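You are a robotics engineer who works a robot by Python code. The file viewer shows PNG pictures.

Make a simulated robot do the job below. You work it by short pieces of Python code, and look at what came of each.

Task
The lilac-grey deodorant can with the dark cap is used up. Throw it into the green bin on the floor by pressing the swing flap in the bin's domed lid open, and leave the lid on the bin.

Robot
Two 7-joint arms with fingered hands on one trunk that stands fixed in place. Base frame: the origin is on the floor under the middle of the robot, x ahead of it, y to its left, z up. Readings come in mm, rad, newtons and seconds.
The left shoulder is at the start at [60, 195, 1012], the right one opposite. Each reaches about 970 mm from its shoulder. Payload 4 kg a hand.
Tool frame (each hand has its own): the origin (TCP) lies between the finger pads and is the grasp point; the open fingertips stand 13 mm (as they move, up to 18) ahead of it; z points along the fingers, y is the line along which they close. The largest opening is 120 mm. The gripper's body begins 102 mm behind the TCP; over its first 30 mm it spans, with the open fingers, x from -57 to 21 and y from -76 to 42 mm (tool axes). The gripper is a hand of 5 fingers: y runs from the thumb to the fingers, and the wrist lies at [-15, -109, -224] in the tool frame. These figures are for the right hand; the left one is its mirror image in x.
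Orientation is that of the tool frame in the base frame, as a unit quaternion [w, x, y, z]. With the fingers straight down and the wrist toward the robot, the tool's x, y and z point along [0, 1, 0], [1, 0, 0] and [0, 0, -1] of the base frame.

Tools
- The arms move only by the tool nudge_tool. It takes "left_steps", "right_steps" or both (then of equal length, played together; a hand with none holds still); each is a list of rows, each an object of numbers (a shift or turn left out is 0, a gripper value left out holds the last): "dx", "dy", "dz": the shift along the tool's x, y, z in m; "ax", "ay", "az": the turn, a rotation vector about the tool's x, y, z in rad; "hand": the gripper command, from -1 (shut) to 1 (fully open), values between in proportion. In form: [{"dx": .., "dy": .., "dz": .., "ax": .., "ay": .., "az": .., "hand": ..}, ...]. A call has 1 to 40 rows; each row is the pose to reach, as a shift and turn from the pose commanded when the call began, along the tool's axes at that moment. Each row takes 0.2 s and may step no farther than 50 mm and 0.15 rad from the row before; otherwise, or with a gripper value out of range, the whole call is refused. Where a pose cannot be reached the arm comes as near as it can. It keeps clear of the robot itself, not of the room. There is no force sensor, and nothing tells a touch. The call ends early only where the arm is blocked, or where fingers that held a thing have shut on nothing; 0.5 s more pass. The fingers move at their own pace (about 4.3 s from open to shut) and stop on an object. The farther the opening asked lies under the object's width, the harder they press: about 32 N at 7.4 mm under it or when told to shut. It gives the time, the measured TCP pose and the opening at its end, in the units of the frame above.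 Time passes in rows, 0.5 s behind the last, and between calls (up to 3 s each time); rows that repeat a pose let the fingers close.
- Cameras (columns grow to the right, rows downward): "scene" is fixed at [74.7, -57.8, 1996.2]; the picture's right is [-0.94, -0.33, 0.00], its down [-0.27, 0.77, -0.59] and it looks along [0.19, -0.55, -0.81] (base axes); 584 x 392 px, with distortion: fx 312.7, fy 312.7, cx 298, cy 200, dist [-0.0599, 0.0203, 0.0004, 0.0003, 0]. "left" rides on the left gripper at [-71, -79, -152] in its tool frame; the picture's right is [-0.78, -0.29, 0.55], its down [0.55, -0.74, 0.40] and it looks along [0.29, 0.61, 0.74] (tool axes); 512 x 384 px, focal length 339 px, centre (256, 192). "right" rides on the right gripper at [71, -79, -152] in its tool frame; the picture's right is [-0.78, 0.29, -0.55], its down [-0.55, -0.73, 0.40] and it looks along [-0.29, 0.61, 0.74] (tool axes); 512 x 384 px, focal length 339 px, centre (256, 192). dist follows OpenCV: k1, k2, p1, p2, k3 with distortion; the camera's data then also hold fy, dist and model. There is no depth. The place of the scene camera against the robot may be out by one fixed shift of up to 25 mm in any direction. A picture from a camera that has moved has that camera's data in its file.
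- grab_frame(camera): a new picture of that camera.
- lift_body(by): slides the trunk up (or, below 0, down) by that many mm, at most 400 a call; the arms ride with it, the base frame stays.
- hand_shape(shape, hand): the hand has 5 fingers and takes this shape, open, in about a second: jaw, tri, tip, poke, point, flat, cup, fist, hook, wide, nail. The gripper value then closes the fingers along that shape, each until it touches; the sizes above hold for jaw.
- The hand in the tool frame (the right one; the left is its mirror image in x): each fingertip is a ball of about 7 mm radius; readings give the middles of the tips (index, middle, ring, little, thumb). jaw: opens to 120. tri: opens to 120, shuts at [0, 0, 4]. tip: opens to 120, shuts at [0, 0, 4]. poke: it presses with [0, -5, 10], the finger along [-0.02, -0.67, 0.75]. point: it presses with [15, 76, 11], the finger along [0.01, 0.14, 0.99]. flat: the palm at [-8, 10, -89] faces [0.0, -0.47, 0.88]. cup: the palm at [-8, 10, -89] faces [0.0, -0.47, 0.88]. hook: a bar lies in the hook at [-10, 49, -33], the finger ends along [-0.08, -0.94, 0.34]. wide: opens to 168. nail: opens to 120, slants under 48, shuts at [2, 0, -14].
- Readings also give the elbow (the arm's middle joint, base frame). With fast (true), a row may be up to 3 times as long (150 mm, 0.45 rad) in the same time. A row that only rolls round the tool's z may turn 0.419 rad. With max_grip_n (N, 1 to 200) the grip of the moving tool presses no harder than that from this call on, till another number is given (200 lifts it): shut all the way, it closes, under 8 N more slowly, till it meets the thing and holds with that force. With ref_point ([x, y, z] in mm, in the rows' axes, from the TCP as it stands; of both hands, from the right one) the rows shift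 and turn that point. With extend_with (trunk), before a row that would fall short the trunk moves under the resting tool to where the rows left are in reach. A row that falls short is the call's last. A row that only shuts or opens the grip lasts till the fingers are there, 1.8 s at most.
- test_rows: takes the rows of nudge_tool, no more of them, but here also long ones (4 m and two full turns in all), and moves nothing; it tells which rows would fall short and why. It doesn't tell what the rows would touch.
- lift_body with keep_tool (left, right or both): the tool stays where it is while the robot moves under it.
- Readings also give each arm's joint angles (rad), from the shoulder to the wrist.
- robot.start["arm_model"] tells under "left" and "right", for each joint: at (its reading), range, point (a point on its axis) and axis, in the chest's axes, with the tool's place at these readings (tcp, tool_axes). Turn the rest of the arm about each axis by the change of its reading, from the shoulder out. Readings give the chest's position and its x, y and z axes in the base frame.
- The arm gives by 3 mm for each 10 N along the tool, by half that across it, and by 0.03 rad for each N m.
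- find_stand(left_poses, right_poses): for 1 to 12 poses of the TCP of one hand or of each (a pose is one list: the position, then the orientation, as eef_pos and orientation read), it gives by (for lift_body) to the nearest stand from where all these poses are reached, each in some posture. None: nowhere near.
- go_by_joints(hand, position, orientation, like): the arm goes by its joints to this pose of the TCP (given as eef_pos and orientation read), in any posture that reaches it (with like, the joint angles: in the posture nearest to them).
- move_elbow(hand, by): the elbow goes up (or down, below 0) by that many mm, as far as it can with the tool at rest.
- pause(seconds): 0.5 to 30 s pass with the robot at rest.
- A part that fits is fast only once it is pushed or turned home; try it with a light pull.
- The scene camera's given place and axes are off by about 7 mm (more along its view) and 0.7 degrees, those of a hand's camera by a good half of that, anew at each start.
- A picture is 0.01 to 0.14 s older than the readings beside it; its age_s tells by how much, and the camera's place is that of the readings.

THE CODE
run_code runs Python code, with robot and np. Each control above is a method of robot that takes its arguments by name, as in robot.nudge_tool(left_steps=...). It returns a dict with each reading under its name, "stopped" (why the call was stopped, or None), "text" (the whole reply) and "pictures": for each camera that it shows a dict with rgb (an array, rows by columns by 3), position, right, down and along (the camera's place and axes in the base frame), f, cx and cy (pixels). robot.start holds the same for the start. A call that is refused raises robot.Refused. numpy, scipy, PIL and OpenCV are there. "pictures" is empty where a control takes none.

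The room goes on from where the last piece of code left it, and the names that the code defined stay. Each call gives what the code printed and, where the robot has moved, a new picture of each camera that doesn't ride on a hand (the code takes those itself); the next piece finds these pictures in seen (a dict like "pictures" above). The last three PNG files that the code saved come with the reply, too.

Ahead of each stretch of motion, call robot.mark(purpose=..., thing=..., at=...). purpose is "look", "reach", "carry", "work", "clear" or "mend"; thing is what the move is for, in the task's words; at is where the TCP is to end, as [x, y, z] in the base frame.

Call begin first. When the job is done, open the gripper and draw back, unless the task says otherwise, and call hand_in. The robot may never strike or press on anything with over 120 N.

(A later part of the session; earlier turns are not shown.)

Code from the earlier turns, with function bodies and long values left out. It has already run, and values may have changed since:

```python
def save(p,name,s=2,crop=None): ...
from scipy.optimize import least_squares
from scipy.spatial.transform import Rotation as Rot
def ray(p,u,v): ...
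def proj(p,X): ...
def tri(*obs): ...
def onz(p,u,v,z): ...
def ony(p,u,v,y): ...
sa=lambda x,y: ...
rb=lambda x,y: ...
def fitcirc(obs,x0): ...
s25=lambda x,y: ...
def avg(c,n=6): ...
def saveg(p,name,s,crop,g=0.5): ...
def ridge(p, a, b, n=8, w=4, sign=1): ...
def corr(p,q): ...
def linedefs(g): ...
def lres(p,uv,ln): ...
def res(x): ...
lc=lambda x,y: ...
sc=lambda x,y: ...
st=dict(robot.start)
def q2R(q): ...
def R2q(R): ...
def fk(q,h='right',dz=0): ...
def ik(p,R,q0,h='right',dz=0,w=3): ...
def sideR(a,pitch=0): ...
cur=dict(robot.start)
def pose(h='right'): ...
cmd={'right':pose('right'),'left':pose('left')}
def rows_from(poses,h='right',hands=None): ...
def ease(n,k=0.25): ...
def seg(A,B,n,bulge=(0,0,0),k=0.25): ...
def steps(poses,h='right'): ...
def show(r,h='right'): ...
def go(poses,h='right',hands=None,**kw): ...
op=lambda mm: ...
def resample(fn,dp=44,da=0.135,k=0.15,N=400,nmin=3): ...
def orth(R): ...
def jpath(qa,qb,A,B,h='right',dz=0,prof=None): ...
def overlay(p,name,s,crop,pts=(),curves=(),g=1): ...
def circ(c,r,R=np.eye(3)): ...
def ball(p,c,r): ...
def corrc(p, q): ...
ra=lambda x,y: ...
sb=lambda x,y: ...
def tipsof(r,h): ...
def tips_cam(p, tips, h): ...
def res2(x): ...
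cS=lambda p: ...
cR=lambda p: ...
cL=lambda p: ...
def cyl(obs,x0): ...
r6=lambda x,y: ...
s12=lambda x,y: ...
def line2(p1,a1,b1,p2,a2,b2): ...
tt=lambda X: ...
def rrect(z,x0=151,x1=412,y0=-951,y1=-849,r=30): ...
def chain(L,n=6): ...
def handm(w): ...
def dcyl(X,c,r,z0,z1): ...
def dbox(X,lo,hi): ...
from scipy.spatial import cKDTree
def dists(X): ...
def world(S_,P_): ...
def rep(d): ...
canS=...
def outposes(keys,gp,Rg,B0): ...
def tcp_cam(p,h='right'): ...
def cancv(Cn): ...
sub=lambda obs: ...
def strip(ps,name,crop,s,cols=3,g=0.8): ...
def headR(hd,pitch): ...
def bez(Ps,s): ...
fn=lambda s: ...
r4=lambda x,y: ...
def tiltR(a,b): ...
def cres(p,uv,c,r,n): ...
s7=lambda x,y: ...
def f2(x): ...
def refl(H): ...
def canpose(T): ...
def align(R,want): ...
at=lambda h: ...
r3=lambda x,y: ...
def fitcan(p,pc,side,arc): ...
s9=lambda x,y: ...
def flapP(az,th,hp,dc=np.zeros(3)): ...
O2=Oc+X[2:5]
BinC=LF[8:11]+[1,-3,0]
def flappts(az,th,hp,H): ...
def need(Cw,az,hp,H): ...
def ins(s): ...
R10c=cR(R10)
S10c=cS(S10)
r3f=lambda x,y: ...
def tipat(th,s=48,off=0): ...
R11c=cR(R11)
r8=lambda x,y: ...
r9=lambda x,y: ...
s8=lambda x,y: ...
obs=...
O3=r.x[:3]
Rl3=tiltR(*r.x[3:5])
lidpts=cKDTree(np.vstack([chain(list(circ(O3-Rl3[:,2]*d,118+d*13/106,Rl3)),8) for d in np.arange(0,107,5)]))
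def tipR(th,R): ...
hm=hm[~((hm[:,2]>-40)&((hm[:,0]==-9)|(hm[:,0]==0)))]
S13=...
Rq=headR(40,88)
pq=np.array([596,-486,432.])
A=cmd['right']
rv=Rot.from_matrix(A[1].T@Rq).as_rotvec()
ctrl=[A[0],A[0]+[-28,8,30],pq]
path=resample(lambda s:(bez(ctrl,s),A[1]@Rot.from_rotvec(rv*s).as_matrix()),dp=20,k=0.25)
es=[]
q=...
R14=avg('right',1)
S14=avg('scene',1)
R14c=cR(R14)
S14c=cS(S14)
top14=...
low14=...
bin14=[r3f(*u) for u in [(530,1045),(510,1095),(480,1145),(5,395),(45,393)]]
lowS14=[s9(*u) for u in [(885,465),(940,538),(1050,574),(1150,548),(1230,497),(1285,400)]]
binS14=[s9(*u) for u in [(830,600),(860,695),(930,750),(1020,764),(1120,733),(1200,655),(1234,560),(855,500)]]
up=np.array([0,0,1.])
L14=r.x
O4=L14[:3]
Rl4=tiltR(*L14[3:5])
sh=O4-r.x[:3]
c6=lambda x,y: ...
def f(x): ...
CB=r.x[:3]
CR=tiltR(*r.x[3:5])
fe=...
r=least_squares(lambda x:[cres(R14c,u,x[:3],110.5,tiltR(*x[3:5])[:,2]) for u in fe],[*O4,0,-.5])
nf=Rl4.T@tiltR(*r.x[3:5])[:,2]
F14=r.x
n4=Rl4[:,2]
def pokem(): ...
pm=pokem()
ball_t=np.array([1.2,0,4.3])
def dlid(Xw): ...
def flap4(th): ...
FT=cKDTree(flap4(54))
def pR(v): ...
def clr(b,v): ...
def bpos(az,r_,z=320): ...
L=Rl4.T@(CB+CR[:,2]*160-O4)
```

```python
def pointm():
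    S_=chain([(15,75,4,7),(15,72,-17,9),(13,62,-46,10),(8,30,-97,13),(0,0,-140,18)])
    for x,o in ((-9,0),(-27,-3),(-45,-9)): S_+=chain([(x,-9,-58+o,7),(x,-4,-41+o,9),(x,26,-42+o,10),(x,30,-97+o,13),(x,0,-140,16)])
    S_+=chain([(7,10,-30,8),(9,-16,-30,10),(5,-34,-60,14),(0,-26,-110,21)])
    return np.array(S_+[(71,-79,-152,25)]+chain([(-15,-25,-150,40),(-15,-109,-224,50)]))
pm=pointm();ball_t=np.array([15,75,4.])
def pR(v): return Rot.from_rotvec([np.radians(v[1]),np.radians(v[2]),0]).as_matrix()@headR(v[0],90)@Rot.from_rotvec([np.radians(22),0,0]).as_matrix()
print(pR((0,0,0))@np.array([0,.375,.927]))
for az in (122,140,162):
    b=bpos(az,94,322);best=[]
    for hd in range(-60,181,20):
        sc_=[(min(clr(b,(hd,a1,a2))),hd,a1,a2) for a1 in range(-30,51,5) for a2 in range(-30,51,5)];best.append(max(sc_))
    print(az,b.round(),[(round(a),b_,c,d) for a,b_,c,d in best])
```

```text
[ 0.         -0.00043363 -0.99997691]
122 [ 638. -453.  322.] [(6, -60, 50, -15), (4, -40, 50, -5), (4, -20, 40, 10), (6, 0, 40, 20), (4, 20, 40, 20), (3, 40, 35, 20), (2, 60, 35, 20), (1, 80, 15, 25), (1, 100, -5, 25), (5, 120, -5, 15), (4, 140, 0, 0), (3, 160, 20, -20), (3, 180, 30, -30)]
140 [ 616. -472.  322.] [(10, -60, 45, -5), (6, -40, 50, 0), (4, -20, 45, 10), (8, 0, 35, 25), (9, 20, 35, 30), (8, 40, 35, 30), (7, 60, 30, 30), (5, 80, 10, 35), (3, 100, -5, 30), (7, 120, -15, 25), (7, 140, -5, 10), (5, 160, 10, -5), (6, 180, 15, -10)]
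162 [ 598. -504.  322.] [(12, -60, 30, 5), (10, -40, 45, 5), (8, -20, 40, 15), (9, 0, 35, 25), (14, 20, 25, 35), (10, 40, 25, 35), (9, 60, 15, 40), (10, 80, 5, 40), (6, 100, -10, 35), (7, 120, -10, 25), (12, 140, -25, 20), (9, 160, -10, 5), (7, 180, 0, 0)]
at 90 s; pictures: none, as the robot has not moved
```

```python
capT=cKDTree(world(np.vstack([canS,[(r_*np.cos(t),r_*np.sin(t),169,0) for r_ in (5,11) for t in np.linspace(0,6.28,12)]]),(CB,CR))[:,:3])
def PT(b,v): R=pR(v);return np.array(b,float)-R@ball_t,R
def info(T):
    Xw=world(pm,T);d=dlid(Xw);f_=FT.query(Xw[:,:3])[0]-Xw[:,3]
    return 'lid',d.min().round(),pm[d.argmin()].round(),'flap54',f_.min().round(),pm[f_.argmin()].round(),'can',(capT.query(Xw[:,:3])[0]-Xw[:,3]).min().round()
K=[(bpos(122,92,415),(132,0,4)),(bpos(122,92,370),(132,0,4)),(bpos(122,93,345),(132,0,4)),(bpos(124,93,325),(132,-1,5)),(bpos(135,93,323),(137,-6,9)),(bpos(148,93,321),(142,-14,14)),(bpos(163,93,315),(146,-22,17))]
for b,v in K: print(b.round(),*info(PT(b,v)))
A=cmd['right'];b0=A[0]+A[1]@ball_t;R1_=pR(K[0][1]);rv=Rot.from_matrix(A[1].T@R1_).as_rotvec();print(b0,rv)
def fn(s):
    R=A[1]@Rot.from_rotvec(rv*s).as_matrix();return b0+(K[0][0]-b0)*s-R@ball_t,R
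app=resample(fn,k=0.15);print(len(app))
for dz in (-110,-160):
    q=np.array(cur['right_joint angles']);print(dz)
    for d_ in np.linspace(0,dz,5): q,e=ik(*A,q,dz=d_)
    for T in app[::2]+[PT(b,v) for b,v in K]:
        q,e=ik(*T,q,dz=dz);print('  ',q.round(2),round(e,1),fk(q,dz=dz)[2][[3,5]].round().tolist())
```

```text
[ 641. -467.  415.] lid 26.0 [15. 75.  4.  7.] flap54 55.0 [15. 75.  4.  7.] can 76.0
[ 640. -461.  370.] lid 11.0 [ 15.  70. -23.   9.] flap54 31.0 [-45.  26. -51.  10.] can 32.0
[ 639. -457.  345.] lid 8.0 [ 13.  62. -46.  10.] flap54 17.0 [-45.  26. -51.  10.] can 12.0
[ 636. -456.  325.] lid 5.0 [  9. -16. -30.  10.] flap54 8.0 [-45.  26. -51.  10.] can 7.0
[ 622. -467.  323.] lid 7.0 [ 11.  49. -66.  11.] flap54 10.0 [-45.  26. -51.  10.] can -7.0
[ 609. -483.  321.] lid 9.0 [ 11.  49. -66.  11.] flap54 10.0 [-45.  26. -51.  10.] can -4.0
[ 599. -505.  315.] lid 12.0 [  8.  -0. -30.   9.] flap54 7.0 [-45.  27. -62.  11.] can -6.0
[ 655.79967583 -533.72766077  428.52592914] [ 0.40290309 -0.34074215 -1.58125392]
15
-110
   [ 0.81  1.11  0.4   1.39  1.06 -0.61 -1.29] 0.0 [[298.0, -454.0, 942.0], [507.0, -421.0, 656.0]]
   [ 0.83  1.07  0.35  1.37  1.19 -0.44 -1.6 ] 0.1 [[290.0, -460.0, 951.0], [500.0, -445.0, 665.0]]
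   [ 0.98  1.1   0.48  1.31  1.52 -0.37 -2.3 ] 0.2 [[259.0, -486.0, 933.0], [501.0, -474.0, 674.0]]
   [ 1.14  1.21  0.72  1.21  1.75 -0.5  -2.98] 0.2 [[226.0, -508.0, 891.0], [513.0, -501.0, 683.0]]
   [ 1.13  1.2   0.76  1.3   1.57 -0.55 -2.98] 49.4 [[227.0, -507.0, 897.0], [511.0, -473.0, 688.0]]
   [ 0.99  1.1   0.53  1.38  1.57 -0.42 -2.98] 97.6 [[257.0, -487.0, 936.0], [503.0, -446.0, 683.0]]
   [ 0.75  1.02  0.18  1.44  1.57 -0.19 -2.98] 140.0 [[300.0, -446.0, 973.0], [487.0, -431.0, 672.0]]
   [ 0.6   1.01 -0.03  1.46  1.57 -0.04 -2.98] 155.7 [[323.0, -418.0, 985.0], [478.0, -431.0, 667.0]]
   [ 0.6   1.01 -0.03  1.46  1.57 -0.04 -2.98] 155.7 [[323.0, -418.0, 985.0], [478.0, -431.0, 667.0]]
   [ 0.6   1.11 -0.05  1.38  1.57 -0.02 -2.98] 149.9 [[333.0, -416.0, 952.0], [480.0, -430.0, 630.0]]
   [ 0.61  1.16 -0.06  1.34  1.57 -0.01 -2.98] 147.0 [[337.0, -414.0, 934.0], [480.0, -428.0, 609.0]]
   [ 0.61  1.21 -0.06  1.3   1.57 -0.03 -2.98] 146.0 [[340.0, -411.0, 920.0], [481.0, -424.0, 594.0]]
   [ 0.5   1.21 -0.21  1.32  1.57 -0.01 -2.98] 153.4 [[358.0, -385.0, 927.0], [478.0, -422.0, 596.0]]
   [ 0.38  1.24 -0.35  1.33  1.57 -0.04 -2.98] 161.6 [[376.0, -352.0, 930.0], [480.0, -413.0, 596.0]]
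   [ 0.29  1.3  -0.48  1.32  1.57 -0.07 -2.98] 164.7 [[389.0, -325.0, 921.0], [481.0, -410.0, 589.0]]
-160
   [ 0.82  0.99  0.42  1.47  1.15 -0.62 -1.35] 0.0 [[286.0, -456.0, 932.0], [507.0, -421.0, 656.0]]
   [ 0.86  0.96  0.4   1.45  1.29 -0.47 -1.7 ] 0.1 [[274.0, -464.0, 937.0], [500.0, -445.0, 665.0]]
   [ 1.01  1.    0.54  1.39  1.58 -0.42 -2.36] 0.1 [[243.0, -491.0, 917.0], [501.0, -474.0, 674.0]]
   [ 1.15  1.1   0.74  1.3   1.81 -0.53 -2.98] 0.1 [[218.0, -511.0, 879.0], [513.0, -502.0, 683.0]]
   [ 1.18  1.14  0.87  1.37  1.57 -0.64 -2.98] 49.9 [[212.0, -514.0, 870.0], [512.0, -473.0, 686.0]]
   [ 1.04  1.02  0.64  1.45  1.57 -0.51 -2.98] 100.7 [[240.0, -494.0, 910.0], [505.0, -443.0, 680.0]]
   [ 0.78  0.93  0.26  1.52  1.57 -0.26 -2.98] 145.5 [[283.0, -451.0, 953.0], [488.0, -425.0, 665.0]]
   [ 0.61  0.91  0.02  1.55  1.57 -0.09 -2.98] 162.0 [[308.0, -420.0, 969.0], [477.0, -425.0, 658.0]]
   [ 0.61  0.91  0.01  1.55  1.57 -0.09 -2.98] 162.0 [[308.0, -420.0, 969.0], [477.0, -425.0, 658.0]]
   [ 0.6   1.   -0.01  1.48  1.57 -0.06 -2.98] 154.2 [[321.0, -419.0, 939.0], [479.0, -426.0, 621.0]]
   [ 0.61  1.05 -0.03  1.44  1.57 -0.05 -2.98] 150.2 [[327.0, -417.0, 921.0], [480.0, -425.0, 601.0]]
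   [ 0.6   1.1  -0.03  1.41  1.57 -0.06 -2.98] 148.3 [[332.0, -415.0, 908.0], [482.0, -421.0, 586.0]]
   [ 0.47  1.1  -0.21  1.42  1.57 -0.03 -2.98] 156.3 [[352.0, -385.0, 917.0], [478.0, -420.0, 587.0]]
   [ 0.33  1.14 -0.37  1.43  1.57 -0.04 -2.98] 164.6 [[372.0, -349.0, 919.0], [479.0, -412.0, 587.0]]
   [ 0.23  1.2  -0.51  1.42  1.57 -0.06 -2.98] 167.2 [[388.0, -318.0, 910.0], [480.0, -410.0, 580.0]]
at 90 s; pictures: none, as the robot has not moved
```

```python
dz=-130
q=np.array(cur['right_joint angles'])
for d_ in np.linspace(0,dz,5): q,e=ik(*A,q,dz=d_)
qa=q;H0=PT(*K[0]);F32=cKDTree(flap4(33))
qb,e=ik(*H0,np.array([0.6,1.1,0.1,1.1,0.2,0.5,-1.9]),dz=dz);print(qa.round(2),qb.round(2),e)
q=qb
for b,v in K:
    q,e=ik(*PT(b,v),q,dz=dz);print('  ',q.round(2),round(e,1),fk(q,dz=dz)[2][[3,5]].round().tolist())
app=resample(jpath(qa,qb,A,H0,dz=dz),k=0.15)
for T in app:
    Xw=world(pm,T);print((T[0]+T[1]@ball_t).round(),dlid(Xw).min().round(),(F32.query(Xw[:,:3])[0]-Xw[:,3]).min().round())
```

```text
[ 0.81  1.07  0.41  1.42  1.08 -0.63 -1.28] [ 0.47  1.27 -0.13  0.78  0.04  0.9  -1.27] 0.08659008927029734
   [ 0.47  1.27 -0.13  0.77  0.04  0.9  -1.27] 0.0 [[368.0, -370.0, 890.0], [617.0, -546.0, 697.0]]
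   [ 0.5   1.39 -0.11  0.67  0.02  0.89 -1.27] 0.0 [[369.0, -366.0, 849.0], [616.0, -540.0, 652.0]]
   [ 0.51  1.46 -0.1   0.6   0.01  0.89 -1.27] 0.0 [[368.0, -361.0, 824.0], [615.0, -536.0, 627.0]]
   [ 0.51  1.53 -0.1   0.52 -0.02  0.91 -1.24] 0.0 [[366.0, -353.0, 800.0], [617.0, -530.0, 609.0]]
   [ 0.49  1.58 -0.13  0.44 -0.11  0.98 -1.24] 0.0 [[369.0, -341.0, 787.0], [631.0, -520.0, 612.0]]
   [ 0.48  1.66 -0.02  0.31 -0.41  1.09 -1.19] 0.5 [[368.0, -323.0, 761.0], [650.0, -498.0, 612.0]]
   [ 0.54  1.69  0.36  0.36 -0.99  1.13 -1.08] 1.8 [[364.0, -324.0, 755.0], [660.0, -480.0, 602.0]]
[ 662. -533.  429.] 58.0 28.0
[ 681. -531.  430.] 57.0 19.0
[ 706. -525.  432.] 58.0 10.0
[ 726. -515.  433.] 60.0 5.0
[ 740. -503.  433.] 60.0 2.0
[ 749. -490.  432.] 48.0 1.0
[ 752. -478.  429.] 39.0 1.0
[ 750. -466.  425.] 31.0 2.0
[ 743. -456.  421.] 24.0 3.0
[ 732. -449.  416.] 18.0 5.0
[ 717. -445.  412.] 15.0 8.0
[ 700. -446.  409.] 15.0 13.0
[ 680. -450.  408.] 18.0 19.0
[ 659. -458.  410.] 22.0 29.0
[ 645. -465.  414.] 25.0 38.0
[ 641. -467.  415.] 26.0 40.0
at 90 s; pictures: none, as the robot has not moved
```

```python
robot.mark(purpose='mend',thing='lilac-grey deodorant can',at=H0[0].round().tolist())
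r=robot.lift_body(by=-180,keep_tool='right');cur.update(r);show(r)
dz=cur['chest position'][2]-st['chest position'][2]
cmd['right']=pose();A=cmd['right'];qa=np.array(cur['right_joint angles'])
qb,e=ik(*H0,np.array([0.7,1.1,0.1,1.1,0.0,0.8,-1.3]),dz=dz);print(qb.round(2),e)
b0=A[0]+A[1]@ball_t;jf=jpath(qa,qb,A,H0,dz=dz)
def straight(s):
    ql=qa+(qb-qa)*s;p0_,R0_,_=fk(ql,dz=dz);pj,Rj_=jf(s);tgt=b0+(K[0][0]-b0)*s-(pj-p0_)
    w=np.array([1,1,1,1,6,6,2])*10
    qq=least_squares(lambda q:np.r_[fk(q,dz=dz)[0]+fk(q,dz=dz)[1]@ball_t-tgt,w*(q-ql)],ql).x
    R=orth(fk(qq,dz=dz)[1])@orth(R0_).T@Rj_;return b0+(K[0][0]-b0)*s-R@ball_t,R
app=resample(straight,k=0.15,N=30);app[-1]=H0;print(len(app),steps(app))
t=robot.test_rows(right_steps=rows_from(app+[PT(b,v) for b,v in K]))['text'];print(t)
if t.startswith('every row'):
    r=robot.hand_shape(shape='point',hand='right');cur.update(r)
    r=go(app)
    R15=avg('right',1);S15=avg('scene',1);R15c=cR(R15);S15c=cS(S15)
    lid4=[circ(O4,L14[5],Rl4),circ(O4-Rl4[:,2]*L14[6],L14[7],Rl4),circ(L14[8:11],126)]
    overlay(R15c,'a.png',3,(0,0,512,384),curves=cancv((CB,CR))+lid4,pts=world(pm[:-8],tcp_cam(R15))[:,:3],g=.5);strip([S14,S15],'b.png',(185,245,265,350),9,2,g=.6)
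```

```text
stopped None t 93.7
  eef_pos [598.4, -487.2, 432.9]
  orientation [-0.005, 0.94, 0.341, 0.017]
  opening 0.0
  shape poke
  fingertips [[1.4, 0.1, 4.0], [-7.9, -7.3, -56.2], [-24.3, -10.4, -64.7], [-37.4, -10.9, -72.5], [7.0, 4.0, -47.3]]
  joint angles [0.798, 0.953, 0.415, 1.477, 1.196, -0.639, -1.354]
  elbow [283.3, -451.4, 925.4]
  chest [-3.4, -2.5, 832.5] [-253.0, 337.0]
[ 0.51  1.12  0.02  0.93 -0.14  0.9  -1.17] 0.025494150552590945
16 (np.float64(7.5), 0.128)
every row is in reach
right fingertips at the last pose, as now bent (base frame): [[583.0, -555.0, 371.0], [615.0, -526.0, 415.0], [632.0, -532.0, 422.0], [646.0, -534.0, 428.0], [603.0, -518.0, 401.0]]
stopped None t 99.8
  eef_pos [602.6, -524.6, 447.9]
  orientation [-0.11, 0.394, 0.893, -0.189]
  opening 114.1
  shape point
  fingertips [[14.6, 75.0, 3.8], [-9.3, -10.5, -69.3], [-23.4, -12.9, -73.4], [-37.6, -11.1, -79.9], [19.3, 47.0, -29.9]]
  joint angles [0.356, 1.201, -0.358, 0.82, 0.276, 0.965, -1.34]
  elbow [377.6, -351.5, 874.3]
  chest [-2.3, -2.7, 831.3] [-253.0, 337.0]
  err [ 0.1 -0.7 -1.7] [-0.001  0.002 -0.003]
at 100 s; pictures: scene, a.png, b.png
```

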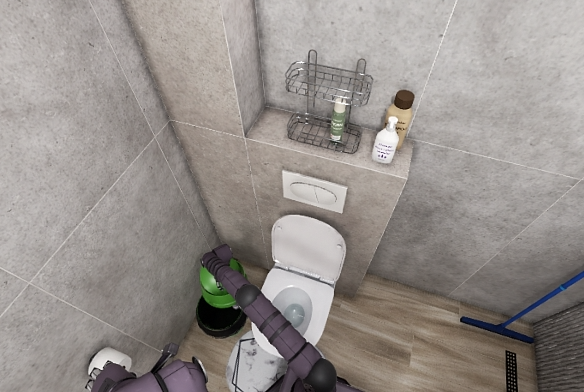

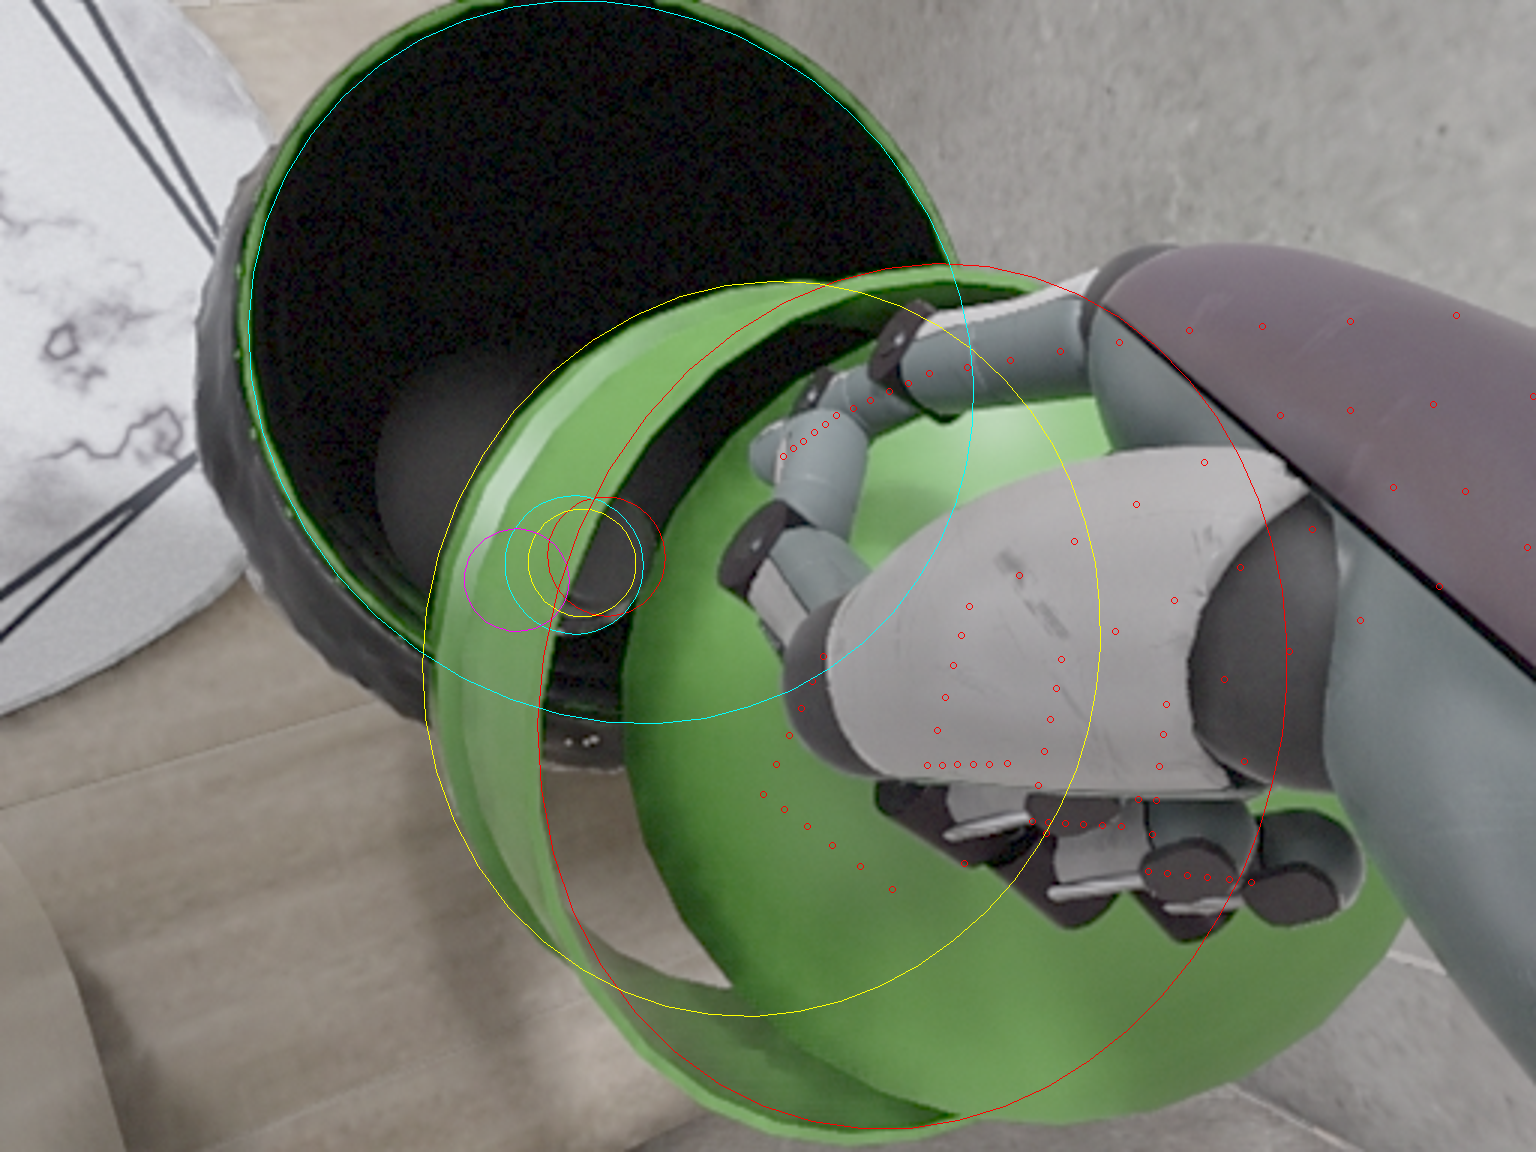

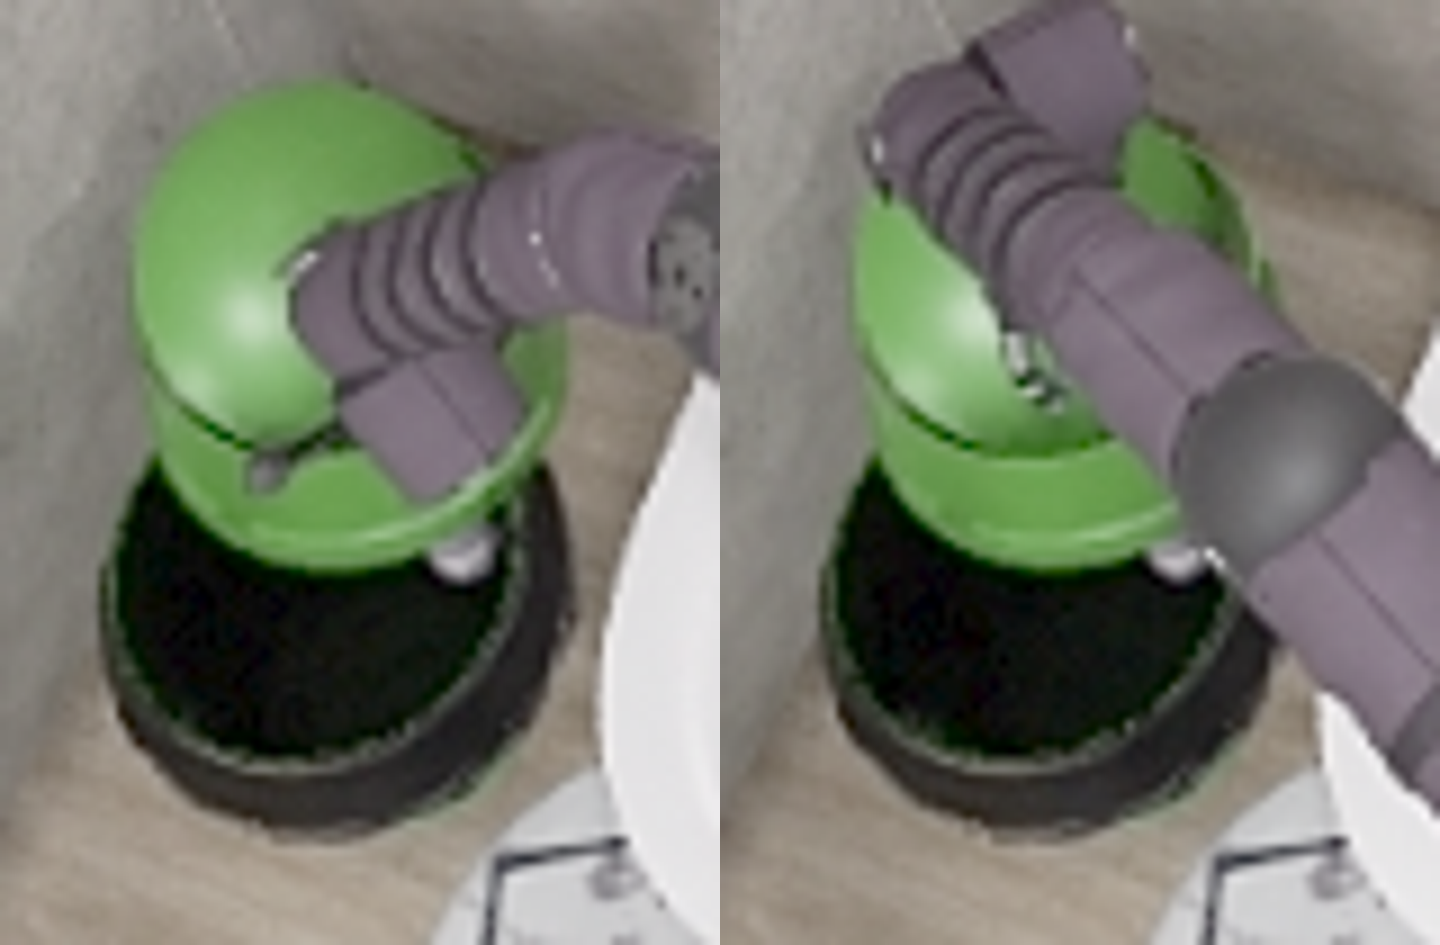

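```python
T15=tcp_cam(R15)
def alongray(uv,prev,Lk):
    o,d=ray(R15c,*uv);o=T15[1].T@(o-T15[0]);d=T15[1].T@d;b=(o-prev)@d;t=-b-np.sqrt(max(0,b*b-((o-prev)@(o-prev)-Lk*Lk)));return o+d*t
tt_=np.array([19.3,47,-29.9]);ip=alongray(r3f(785,555),tt_,28);mc=alongray(r3f(868,685),ip,38);print(ip.round(),mc.round())
pm=pointm();i0=24+72;pm[i0:i0+18]=np.array(chain([(*tt_,8),(*ip,10),(*mc,13),(0,-26,-110,21)]))
K=[(bpos(122,91,395),(132,0,5)),(bpos(122,91,368),(132,0,7)),(bpos(122,92,345),(132,0,8)),(bpos(123,93,329),(132,0,9)),(bpos(126,93,323),(133,-1,9)),(bpos(132,93,322),(135,-3,10)),(bpos(138,93,322),(138,-6,12)),(bpos(144,94,321),(140,-9,14)),(bpos(148,94,320),(142,-12,15))]
cl=[]
for b,v in K: i=info(PT(b,v));cl.append(i[1]);print(b.round(),*i)
if min(cl)>=4:
    path=[PT(b,v) for b,v in K]
    robot.mark(purpose='mend',thing='lilac-grey deodorant can',at=path[-1][0].round().tolist())
    r=go(path)
    R16=avg('right',1);S16=avg('scene',1);R16c=cR(R16);S16c=cS(S16)
    overlay(R16c,'a.png',3,(0,0,512,384),curves=cancv((CB,CR))+lid4,g=.45);strip([S15,S16],'b.png',(185,245,265,350),9,2,g=.6)
```

```text
[ 21.  19. -34.] [ 13. -10. -57.]
[ 641. -465.  395.] lid 17.0 [15. 74. -0.  7.] flap54 45.0 [15. 75.  4.  7.] can 56.0
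[ 640. -462.  368.] lid 12.0 [ 15.  70. -23.   9.] flap54 26.0 [-45.  26. -51.  10.] can 30.0
[ 639. -458.  345.] lid 10.0 [ 20.  36. -31.   9.] flap54 12.0 [-45.  26. -51.  10.] can 12.0
[ 637. -456.  329.] lid 6.0 [ 21.  19. -34.  10.] flap54 4.0 [-45.  26. -51.  10.] can 8.0
[ 633. -458.  323.] lid 5.0 [ 19.  13. -38.  11.] flap54 3.0 [-45.  26. -51.  10.] can 4.0
[ 625. -464.  322.] lid 3.0 [ 19.  13. -38.  11.] flap54 6.0 [-45.  26. -51.  10.] can -4.0
[ 618. -471.  322.] lid 3.0 [ 21.  19. -34.  10.] flap54 7.0 [-45.  26. -51.  10.] can -5.0
[ 612. -477.  321.] lid 2.0 [ 21.  19. -34.  10.] flap54 8.0 [-45.  26. -51.  10.] can -7.0
[ 608. -483.  320.] lid 2.0 [ 21.  19. -34.  10.] flap54 8.0 [-45.  26. -51.  10.] can -4.0
at 100 s; pictures: none, as the robot has not moved
```

```python
def bestv(b,ref):
    c=[(min(clr(b,(hd,a1,a2)))-0.04*np.abs(np.array([hd,a1,a2])-ref).sum(),hd,a1,a2) for hd in range(130,176,4) for a1 in range(-21,22,3) for a2 in range(-12,22,3)]
    return max(c)
v1=np.array(bestv(bpos(125,93,324),[135,0,6])[1:]);v2=np.array(bestv(bpos(148,94,321),v1)[1:]);print(v1,v2)
v0=np.array([132,0,4.])
K=[(bpos(122,91,398),v0*.7+v1*.3),(bpos(122,91,372),v0*.3+v1*.7),(bpos(122,92,347),v1),(bpos(123,93,331),v1),(bpos(125,93,324),v1)]+[(bpos(125+23*s,93+s,324-3*s),v1+(v2-v1)*s) for s in (.25,.55,.82,1)]
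cl=[]
for b,v in K: i=info(PT(b,v));cl.append(i[1]);print(b.round(),*i)
path=[PT(b,v) for b,v in K]
if min(cl)>=4 and robot.test_rows(right_steps=rows_from(path))['text'].startswith('every row'):
    robot.mark(purpose='mend',thing='lilac-grey deodorant can',at=path[-1][0].round().tolist())
    r=go(path)
    R16=avg('right',1);S16=avg('scene',1);R16c=cR(R16);S16c=cS(S16)
    overlay(R16c,'a.png',3,(0,0,512,384),curves=cancv((CB,CR))+lid4,g=.45);strip([S15,S16],'b.png',(185,245,265,350),9,2,g=.6)
```

```text
[142   0   0] [162  -3   3]
[ 641. -466.  398.] lid 18.0 [15. 75.  4.  7.] flap54 46.0 [15. 75.  4.  7.] can 59.0
[ 640. -462.  372.] lid 11.0 [ 15.  72. -17.   9.] flap54 30.0 [-45.  26. -51.  10.] can 34.0
[ 639. -458.  347.] lid 7.0 [ 13.  64. -40.  10.] flap54 16.0 [-45.  26. -51.  10.] can 13.0
[ 637. -456.  331.] lid 5.0 [ 12.  56. -56.  11.] flap54 8.0 [-45.  26. -51.  10.] can 8.0
[ 634. -457.  324.] lid 5.0 [ 19.  13. -38.  11.] flap54 6.0 [-45.  26. -51.  10.] can 5.0
[ 627. -462.  323.] lid 5.0 [ 19.  13. -38.  11.] flap54 7.0 [-45.  26. -51.  10.] can -3.0
[ 618. -470.  322.] lid 5.0 [ 19.  13. -38.  11.] flap54 8.0 [-45.  26. -51.  10.] can -6.0
[ 612. -477.  322.] lid 6.0 [ 19.  13. -38.  11.] flap54 7.0 [-45.  26. -51.  10.] can -6.0
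[ 608. -483.  321.] lid 7.0 [ 19.  13. -38.  11.] flap54 7.0 [-45.  26. -51.  10.] can -7.0
stopped None t 105.8
  eef_pos [601.1, -550.3, 356.2]
  orientation [-0.054, 0.148, 0.963, -0.217]
  opening 0.2
  shape point
  fingertips [[15.6, 75.7, 4.1], [-9.3, -10.5, -69.3], [-23.4, -12.9, -73.4], [-37.6, -11.1, -79.9], [19.3, 47.0, -29.9]]
  joint angles [0.513, 1.543, -0.182, 0.339, 0.063, 1.169, -1.787]
  elbow [362.7, -354.7, 744.5]
  chest [-2.3, -2.7, 831.7] [-253.0, 337.0]
  err [-1.8  0.2 -0.5] [0.002 0.006 0.001]
at 106 s; pictures: scene, a.png, b.png
```

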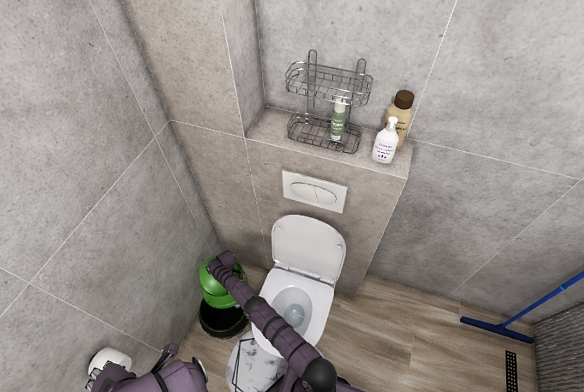

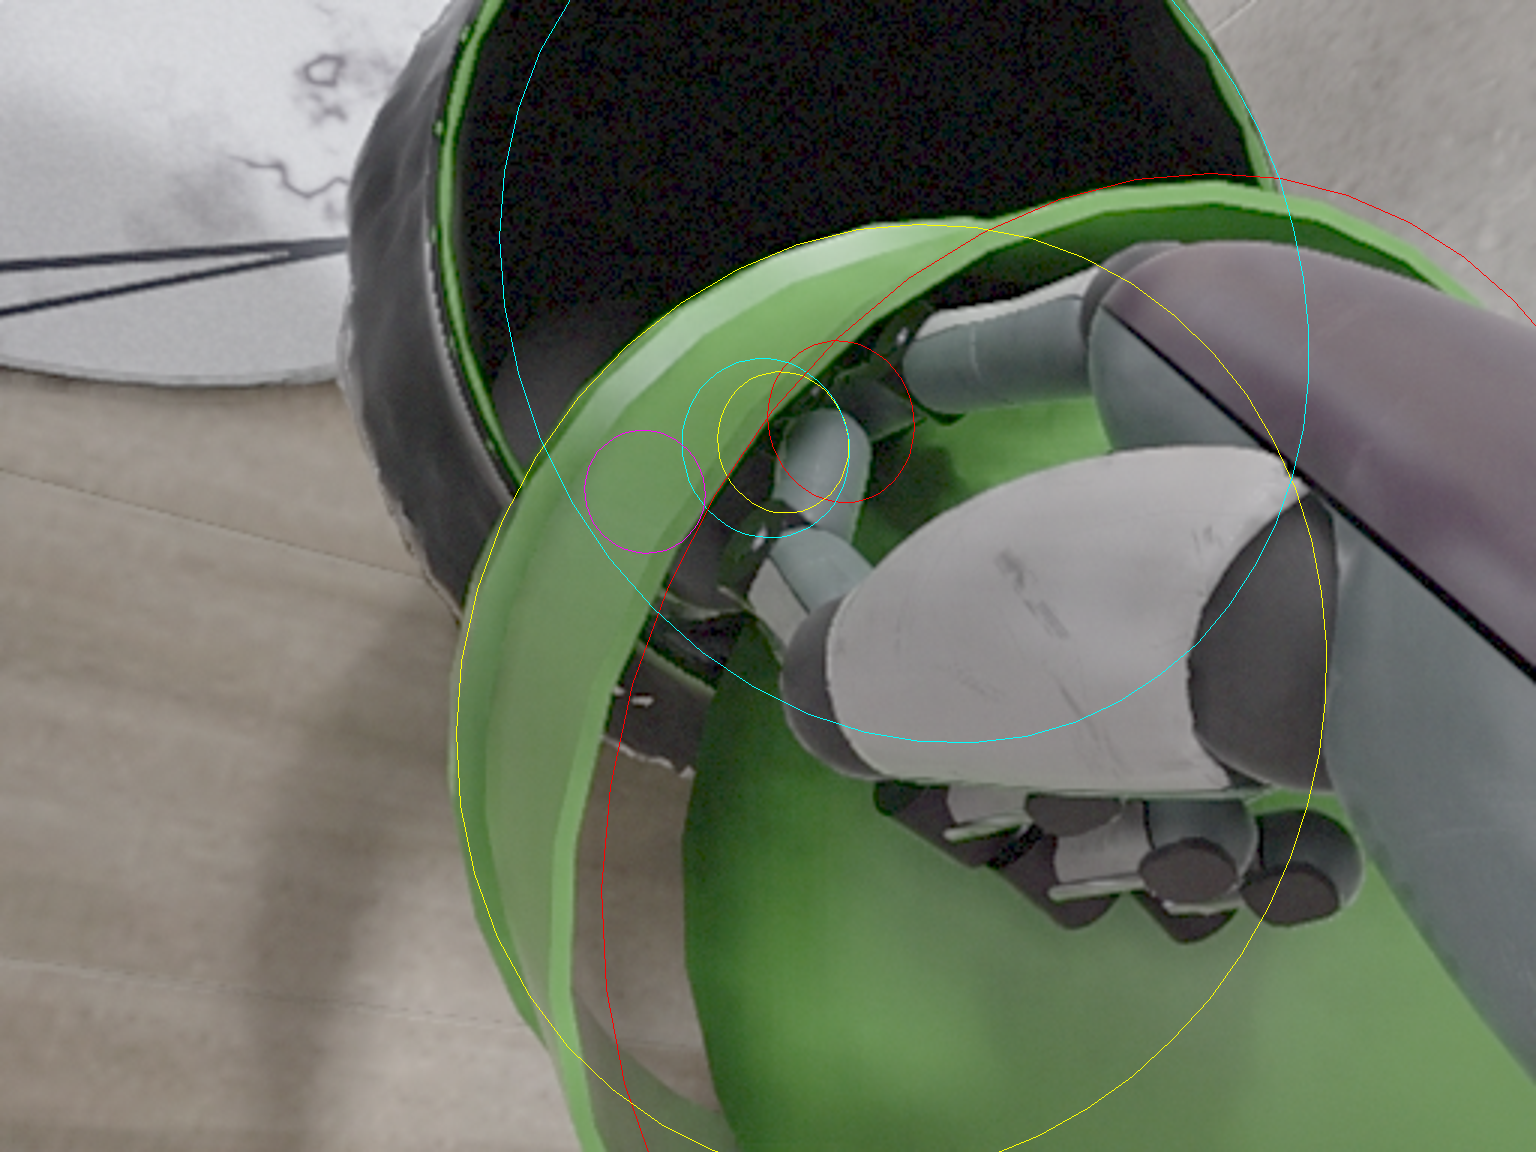

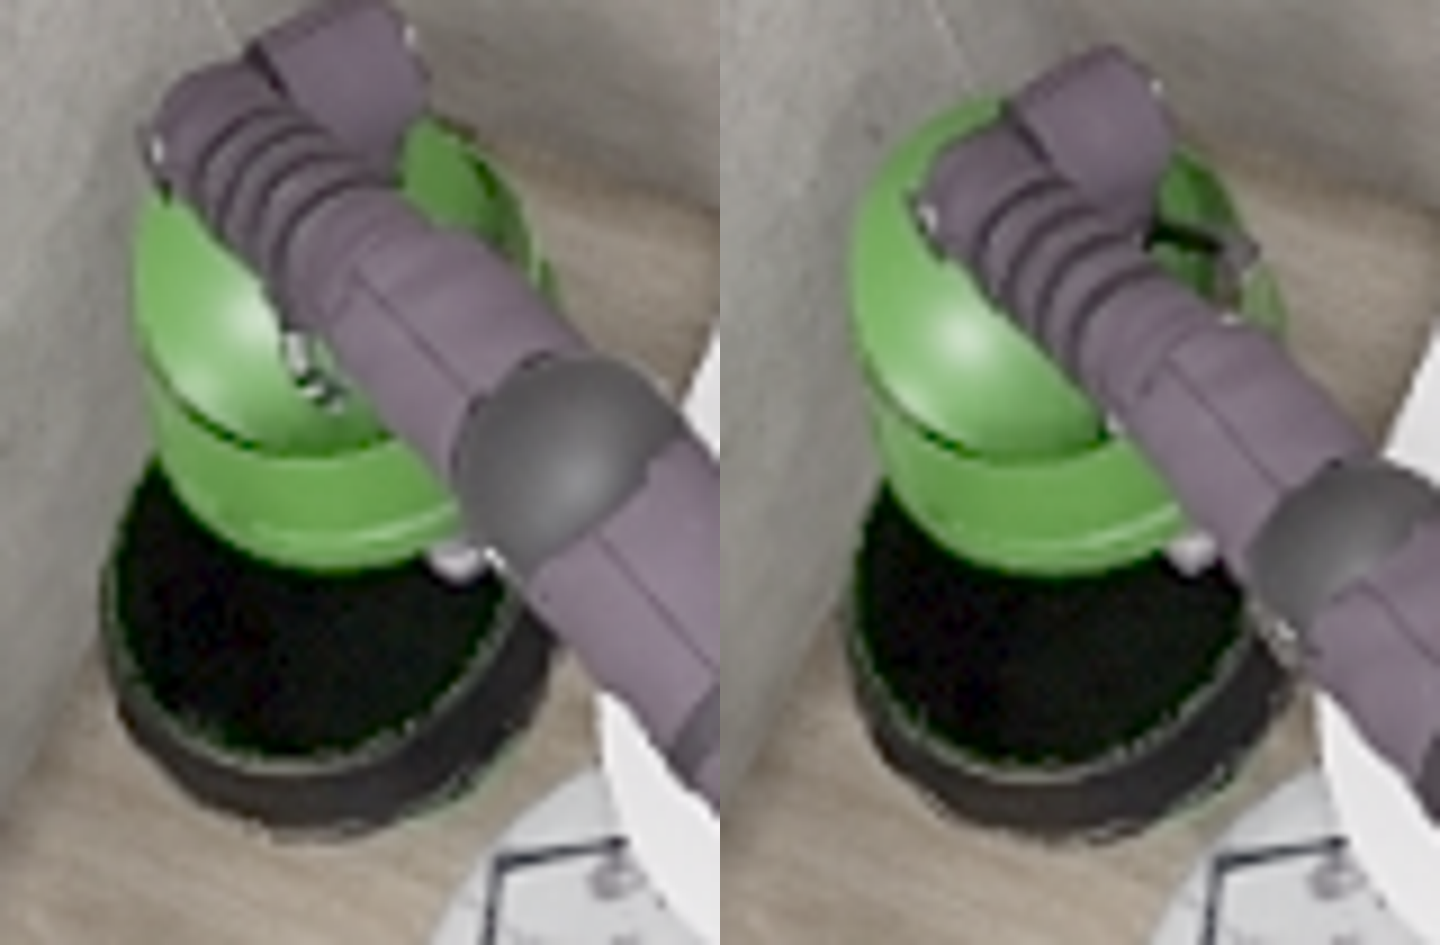

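```python
top16=[r3f(*u) for u in [(1420,278),(1320,226),(1200,203),(1080,215),(975,255),(870,330),(770,430),(700,520),(635,650),(590,790),(572,950),(590,1100)]]
low16=[r3f(*u) for u in [(970,216),(880,224),(770,255),(660,320),(570,410),(500,520),(458,640),(448,760),(468,890),(520,1010)]]
bin16=[r3f(*u) for u in [(490,5),(455,100),(447,230),(468,360),(510,470),(660,660),(705,688),(1180,10),(1230,90),(1268,180)]]
def fitall(pc,top,low,bn,x0):
    def f(x):
        c=x[:3];n=tiltR(*x[3:5])[:,2];c2=c-n*106
        return [cres(pc,u,c,114.5,n) for u in top]+[cres(pc,u,c2,132.5,n) for u in low]+[cres(pc,u,x[5:8],126,up) for u in bn]+[(x[7]-281)/2]
    r=least_squares(f,x0);print(r.x.round(3),r.fun.round(1));return r.x
L16=fitall(R16c,top16,low16,bin16,[*O4,.13,.02,646,-414,281])
T16=tcp_cam(R16);print('ball',T16[0]+T16[1]@ball_t,'cap far edge',onz(R16c,*r3f(690,606),331),onz(R16c,*r3f(690,622),292),'foot',onz(S16c,*s9(1191,545),164),onz(S14c,*s9(1181,553),164))
saveg(R16,'a.png',9,(190,110,320,260),.4)
```

```text
[ 686.369 -548.009  377.248    0.182    0.021  645.465 -414.69   287.144] [-2.8 -1.   0.5  1.4  1.4  0.3 -0.3 -0.1 -0.5 -0.2  0.1  0.3  3.1  1.   0.  -0.8 -1.4 -1.2 -0.7 -0.6  0.2  2.2  1.3  0.9 -0.8 -1.2 -0.9  1.4  1.1
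  0.5  0.2  0.3  3.1]
ball [ 606.22178782 -485.28814128  321.49206894] cap far edge [ 591.8 -523.1  331. ] [ 602.4 -522.9  292. ] foot [ 605.6 -473.3  164. ] [ 609.5 -466.4  164. ]
at 106 s; pictures: a.png
```

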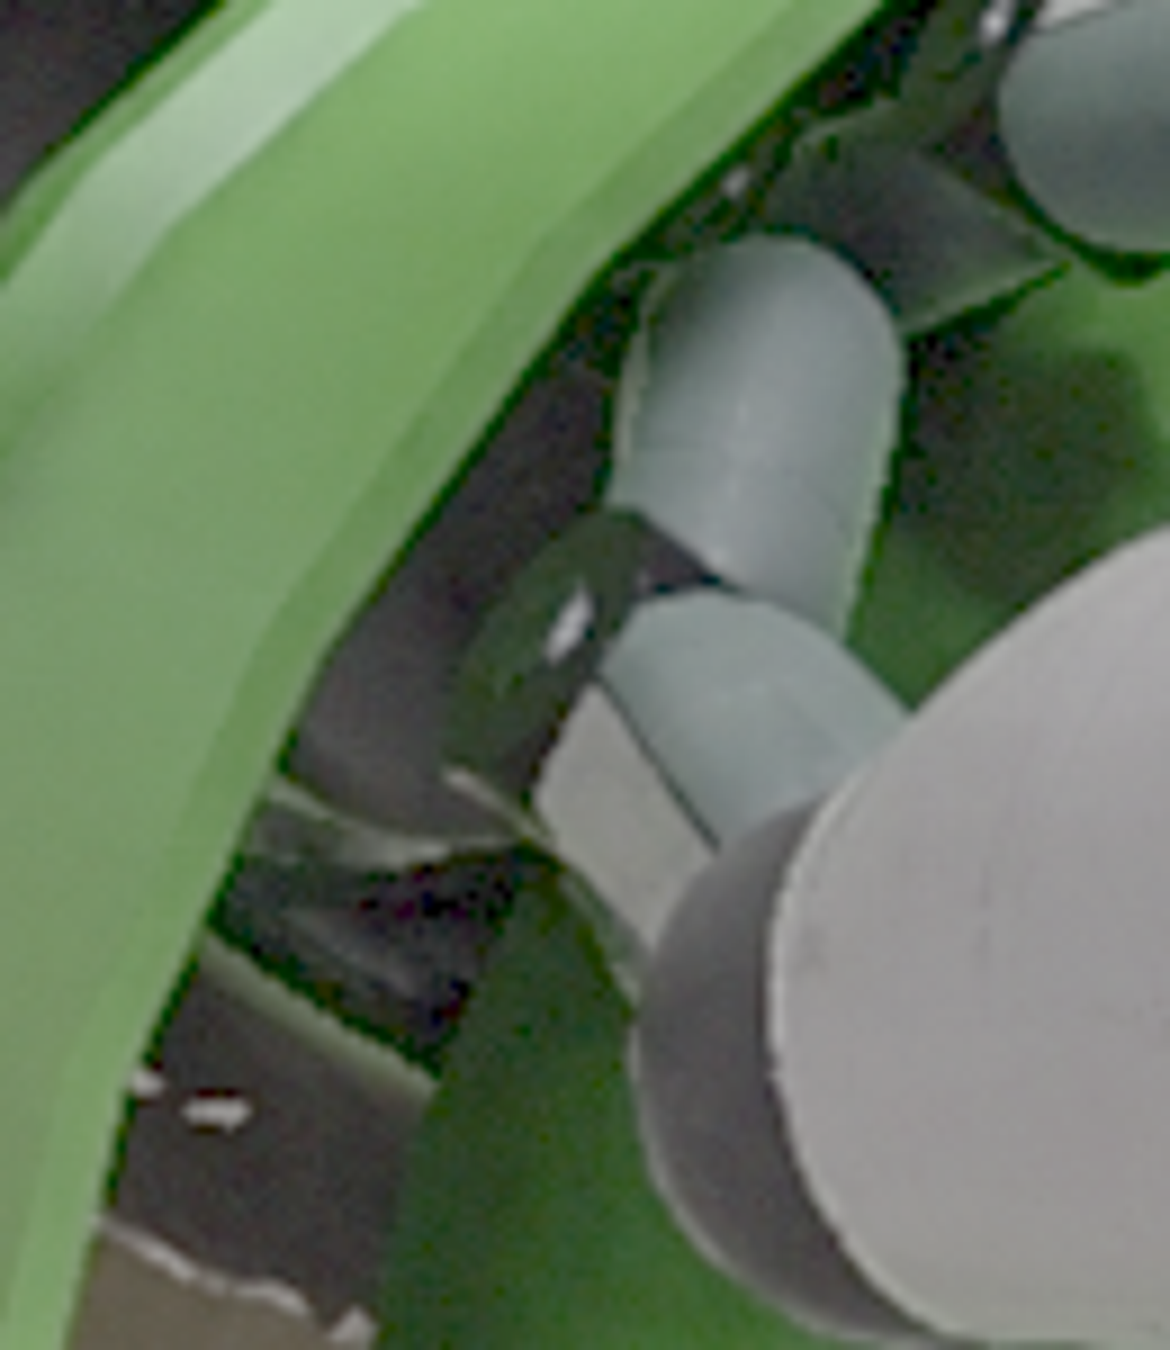

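```python
O4=np.array([687.5,-545.5,379]);Rl4=tiltR(0.16,0.02);n4=Rl4[:,2];FT=cKDTree(flap4(57))
def tipm(w):
    h=w/2;S_=chain([(0,h+7,4,7),(2,h+17,-14,9),(5,h*.65+34.5,-44,10),(8,30,-97,13),(0,0,-140,18)])
    for x,o in ((-9,0),(-27,-3),(-45,-9)): S_+=chain([(x,-9,-60+o,7),(x,-4,-42+o,9),(x,26,-43+o,10),(x,30,-97+o,13),(x,0,-140,16)])
    S_+=chain([(0,-h-7,3,8),(0,-h-21,-25,10),(0,-h*.3-42,-58,14),(0,-32,-110,21)])
    return np.array(S_+[(71,-79,-152,25)]+chain([(-15,-25,-150,40),(-15,-109,-224,50)]))
def gR(v): return Rot.from_rotvec([np.radians(v[1]),np.radians(v[2]),0]).as_matrix()@headR(v[0],90)
def clr2(b,v,w=44):
    R=gR(v);Xw=world(tipm(w),(np.array(b)-R[:,2]*4,R));return dlid(Xw).min(),(FT.query(Xw[:,:3])[0]-Xw[:,3]).min()
for b in ([595,-505,322],[600,-495,322]):
  for hd in range(0,361,20):
    c=max((min(clr2(b,(hd,a1,a2))),hd,a1,a2) for a1 in range(-30,41,5) for a2 in range(-10,51,5) if abs(gR((hd,a1,a2))[:,1]@[-.05,-.18,.98])<0.3)
    print(b,round(c[0]),c[1:],np.round(clr2(b,c[1:])))
```

```text
[595, -505, 322] -1 (0, -5, 40) [-1.  3.]
[595, -505, 322] -3 (20, 15, 30) [-3.  3.]
[595, -505, 322] -9 (40, -10, 10) [-9. 17.]
[595, -505, 322] -8 (60, 5, 5) [-8. 10.]
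[595, -505, 322] -8 (80, -30, 15) [-8.  7.]
[595, -505, 322] -8 (100, 0, -10) [-8. 26.]
[595, -505, 322] -8 (120, -10, -10) [-8. 32.]
[595, -505, 322] -6 (140, 5, 15) [-6. -1.]
[595, -505, 322] 3 (160, 10, 15) [5. 3.]
[595, -505, 322] 1 (180, 25, 15) [1. 1.]
[595, -505, 322] -9 (200, 25, -10) [-9. 31.]
[595, -505, 322] -8 (220, 35, -5) [-8. 17.]
[595, -505, 322] -7 (240, 25, 5) [-7.  4.]
[595, -505, 322] -9 (260, 0, 0) [-9. 15.]
[595, -505, 322] -9 (280, -25, -5) [-9. 24.]
[595, -505, 322] -9 (300, 20, 20) [-9. -2.]
[595, -505, 322] -3 (320, 15, 30) [-2. -3.]
[595, -505, 322] -1 (340, 20, 35) [ 3. -1.]
[595, -505, 322] -1 (360, -5, 40) [-1.  3.]
[600, -495, 322] -2 (0, 5, 35) [-2. -1.]
[600, -495, 322] -5 (20, 15, 30) [-5. -0.]
[600, -495, 322] -9 (40, -10, 10) [-9. 14.]
[600, -495, 322] -9 (60, 25, 0) [-9.  6.]
[600, -495, 322] -8 (80, 5, -10) [-8. 19.]
[600, -495, 322] -9 (100, 35, -10) [-9. 17.]
[600, -495, 322] -9 (120, -5, -10) [-9. 31.]
[600, -495, 322] -3 (140, 5, 15) [-1. -3.]
[600, -495, 322] 4 (160, 20, 10) [4. 4.]
[600, -495, 322] -2 (180, 25, 15) [-2. -1.]
[600, -495, 322] -8 (200, 15, -5) [-8. 29.]
[600, -495, 322] -8 (220, 30, -5) [-8. 14.]
[600, -495, 322] -8 (240, 35, 0) [-8.  3.]
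[600, -495, 322] -9 (260, 20, -10) [-9. 16.]
[600, -495, 322] -9 (280, -20, -5) [-9. 23.]
[600, -495, 322] -7 (300, 25, 20) [-6. -7.]
[600, -495, 322] -3 (320, 15, 30) [-3. -2.]
[600, -495, 322] -1 (340, 20, 30) [-1.  2.]
[600, -495, 322] -2 (360, 5, 35) [-2. -1.]
at 106 s; pictures: none, as the robot has not moved
```

```python
O4=L14[:3].copy();Rl4=tiltR(*L14[3:5]);n4=Rl4[:,2];FT=cKDTree(flap4(54))
K=[(bpos(144,94,321),v2+[-2,0,0]),(bpos(138,93,323),v2+[-5,0,0]),(bpos(131,92,327),v2+[-7,1,0]),(bpos(127,91,337),v2+[-8,1,0]),(bpos(130,91,351),v2+[-8,0,1]),(bpos(141,92,358),v2+[-6,-2,3]),(bpos(154,93,358),v2+[-4,-5,5]),(bpos(163,94,354),v2+[-3,-7,6])]
for b,v in K: print(b.round(),*info(PT(b,v)))
path=[PT(b,v) for b,v in K]
robot.mark(purpose='mend',thing='lilac-grey deodorant can',at=path[-1][0].round().tolist())
r=go(path)
R17=avg('right',1);S17=avg('scene',1);R17c=cR(R17);S17c=cS(S17)
overlay(R17c,'a.png',3,(0,0,512,384),curves=cancv((CB,CR))+lid4,g=.45);strip([S15,S17],'b.png',(185,245,265,350),9,2,g=.6)
```

```text
[ 612. -477.  321.] lid 6.0 [ 11.  49. -66.  11.] flap54 6.0 [-45.  26. -51.  10.] can -6.0
[ 618. -471.  323.] lid 6.0 [ 12.  56. -56.  11.] flap54 5.0 [-45.  26. -51.  10.] can -5.0
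[ 627. -464.  327.] lid 6.0 [ 12.  56. -56.  11.] flap54 2.0 [-45.  26. -51.  10.] can -4.0
[ 633. -462.  337.] lid 7.0 [ 13.  62. -46.  10.] flap54 4.0 [-45.  26. -51.  10.] can 2.0
[ 630. -467.  351.] lid 8.0 [ 13.  64. -40.  10.] flap54 14.0 [-45.  26. -51.  10.] can 11.0
[ 617. -480.  358.] lid 10.0 [ 14.  66. -34.  10.] flap54 22.0 [-45.  26. -51.  10.] can 19.0
[ 605. -497.  358.] lid 11.0 [ 14.  68. -29.   9.] flap54 26.0 [-45.  26. -51.  10.] can 18.0
[ 598. -510.  354.] lid 13.0 [ 14.  66. -34.  10.] flap54 26.0 [-45.  26. -51.  10.] can 21.0
stopped None t 108.3
  eef_pos [594.9, -571.2, 397.4]
  orientation [-0.095, 0.166, 0.94, -0.282]
  opening 114.2
  shape point
  fingertips [[15.2, 75.0, 4.6], [-9.3, -10.5, -69.3], [-23.4, -12.9, -73.4], [-37.6, -11.1, -79.9], [19.3, 47.0, -29.9]]
  joint angles [0.447, 1.463, -0.29, 0.449, 0.01, 1.162, -1.658]
  elbow [374.1, -346.9, 773.9]
  chest [-2.3, -2.7, 831.7] [-253.0, 337.0]
  err [ 0.9  0.9 -1.1] [ 0.005 -0.    -0.001]
at 109 s; pictures: scene, a.png, b.png
```

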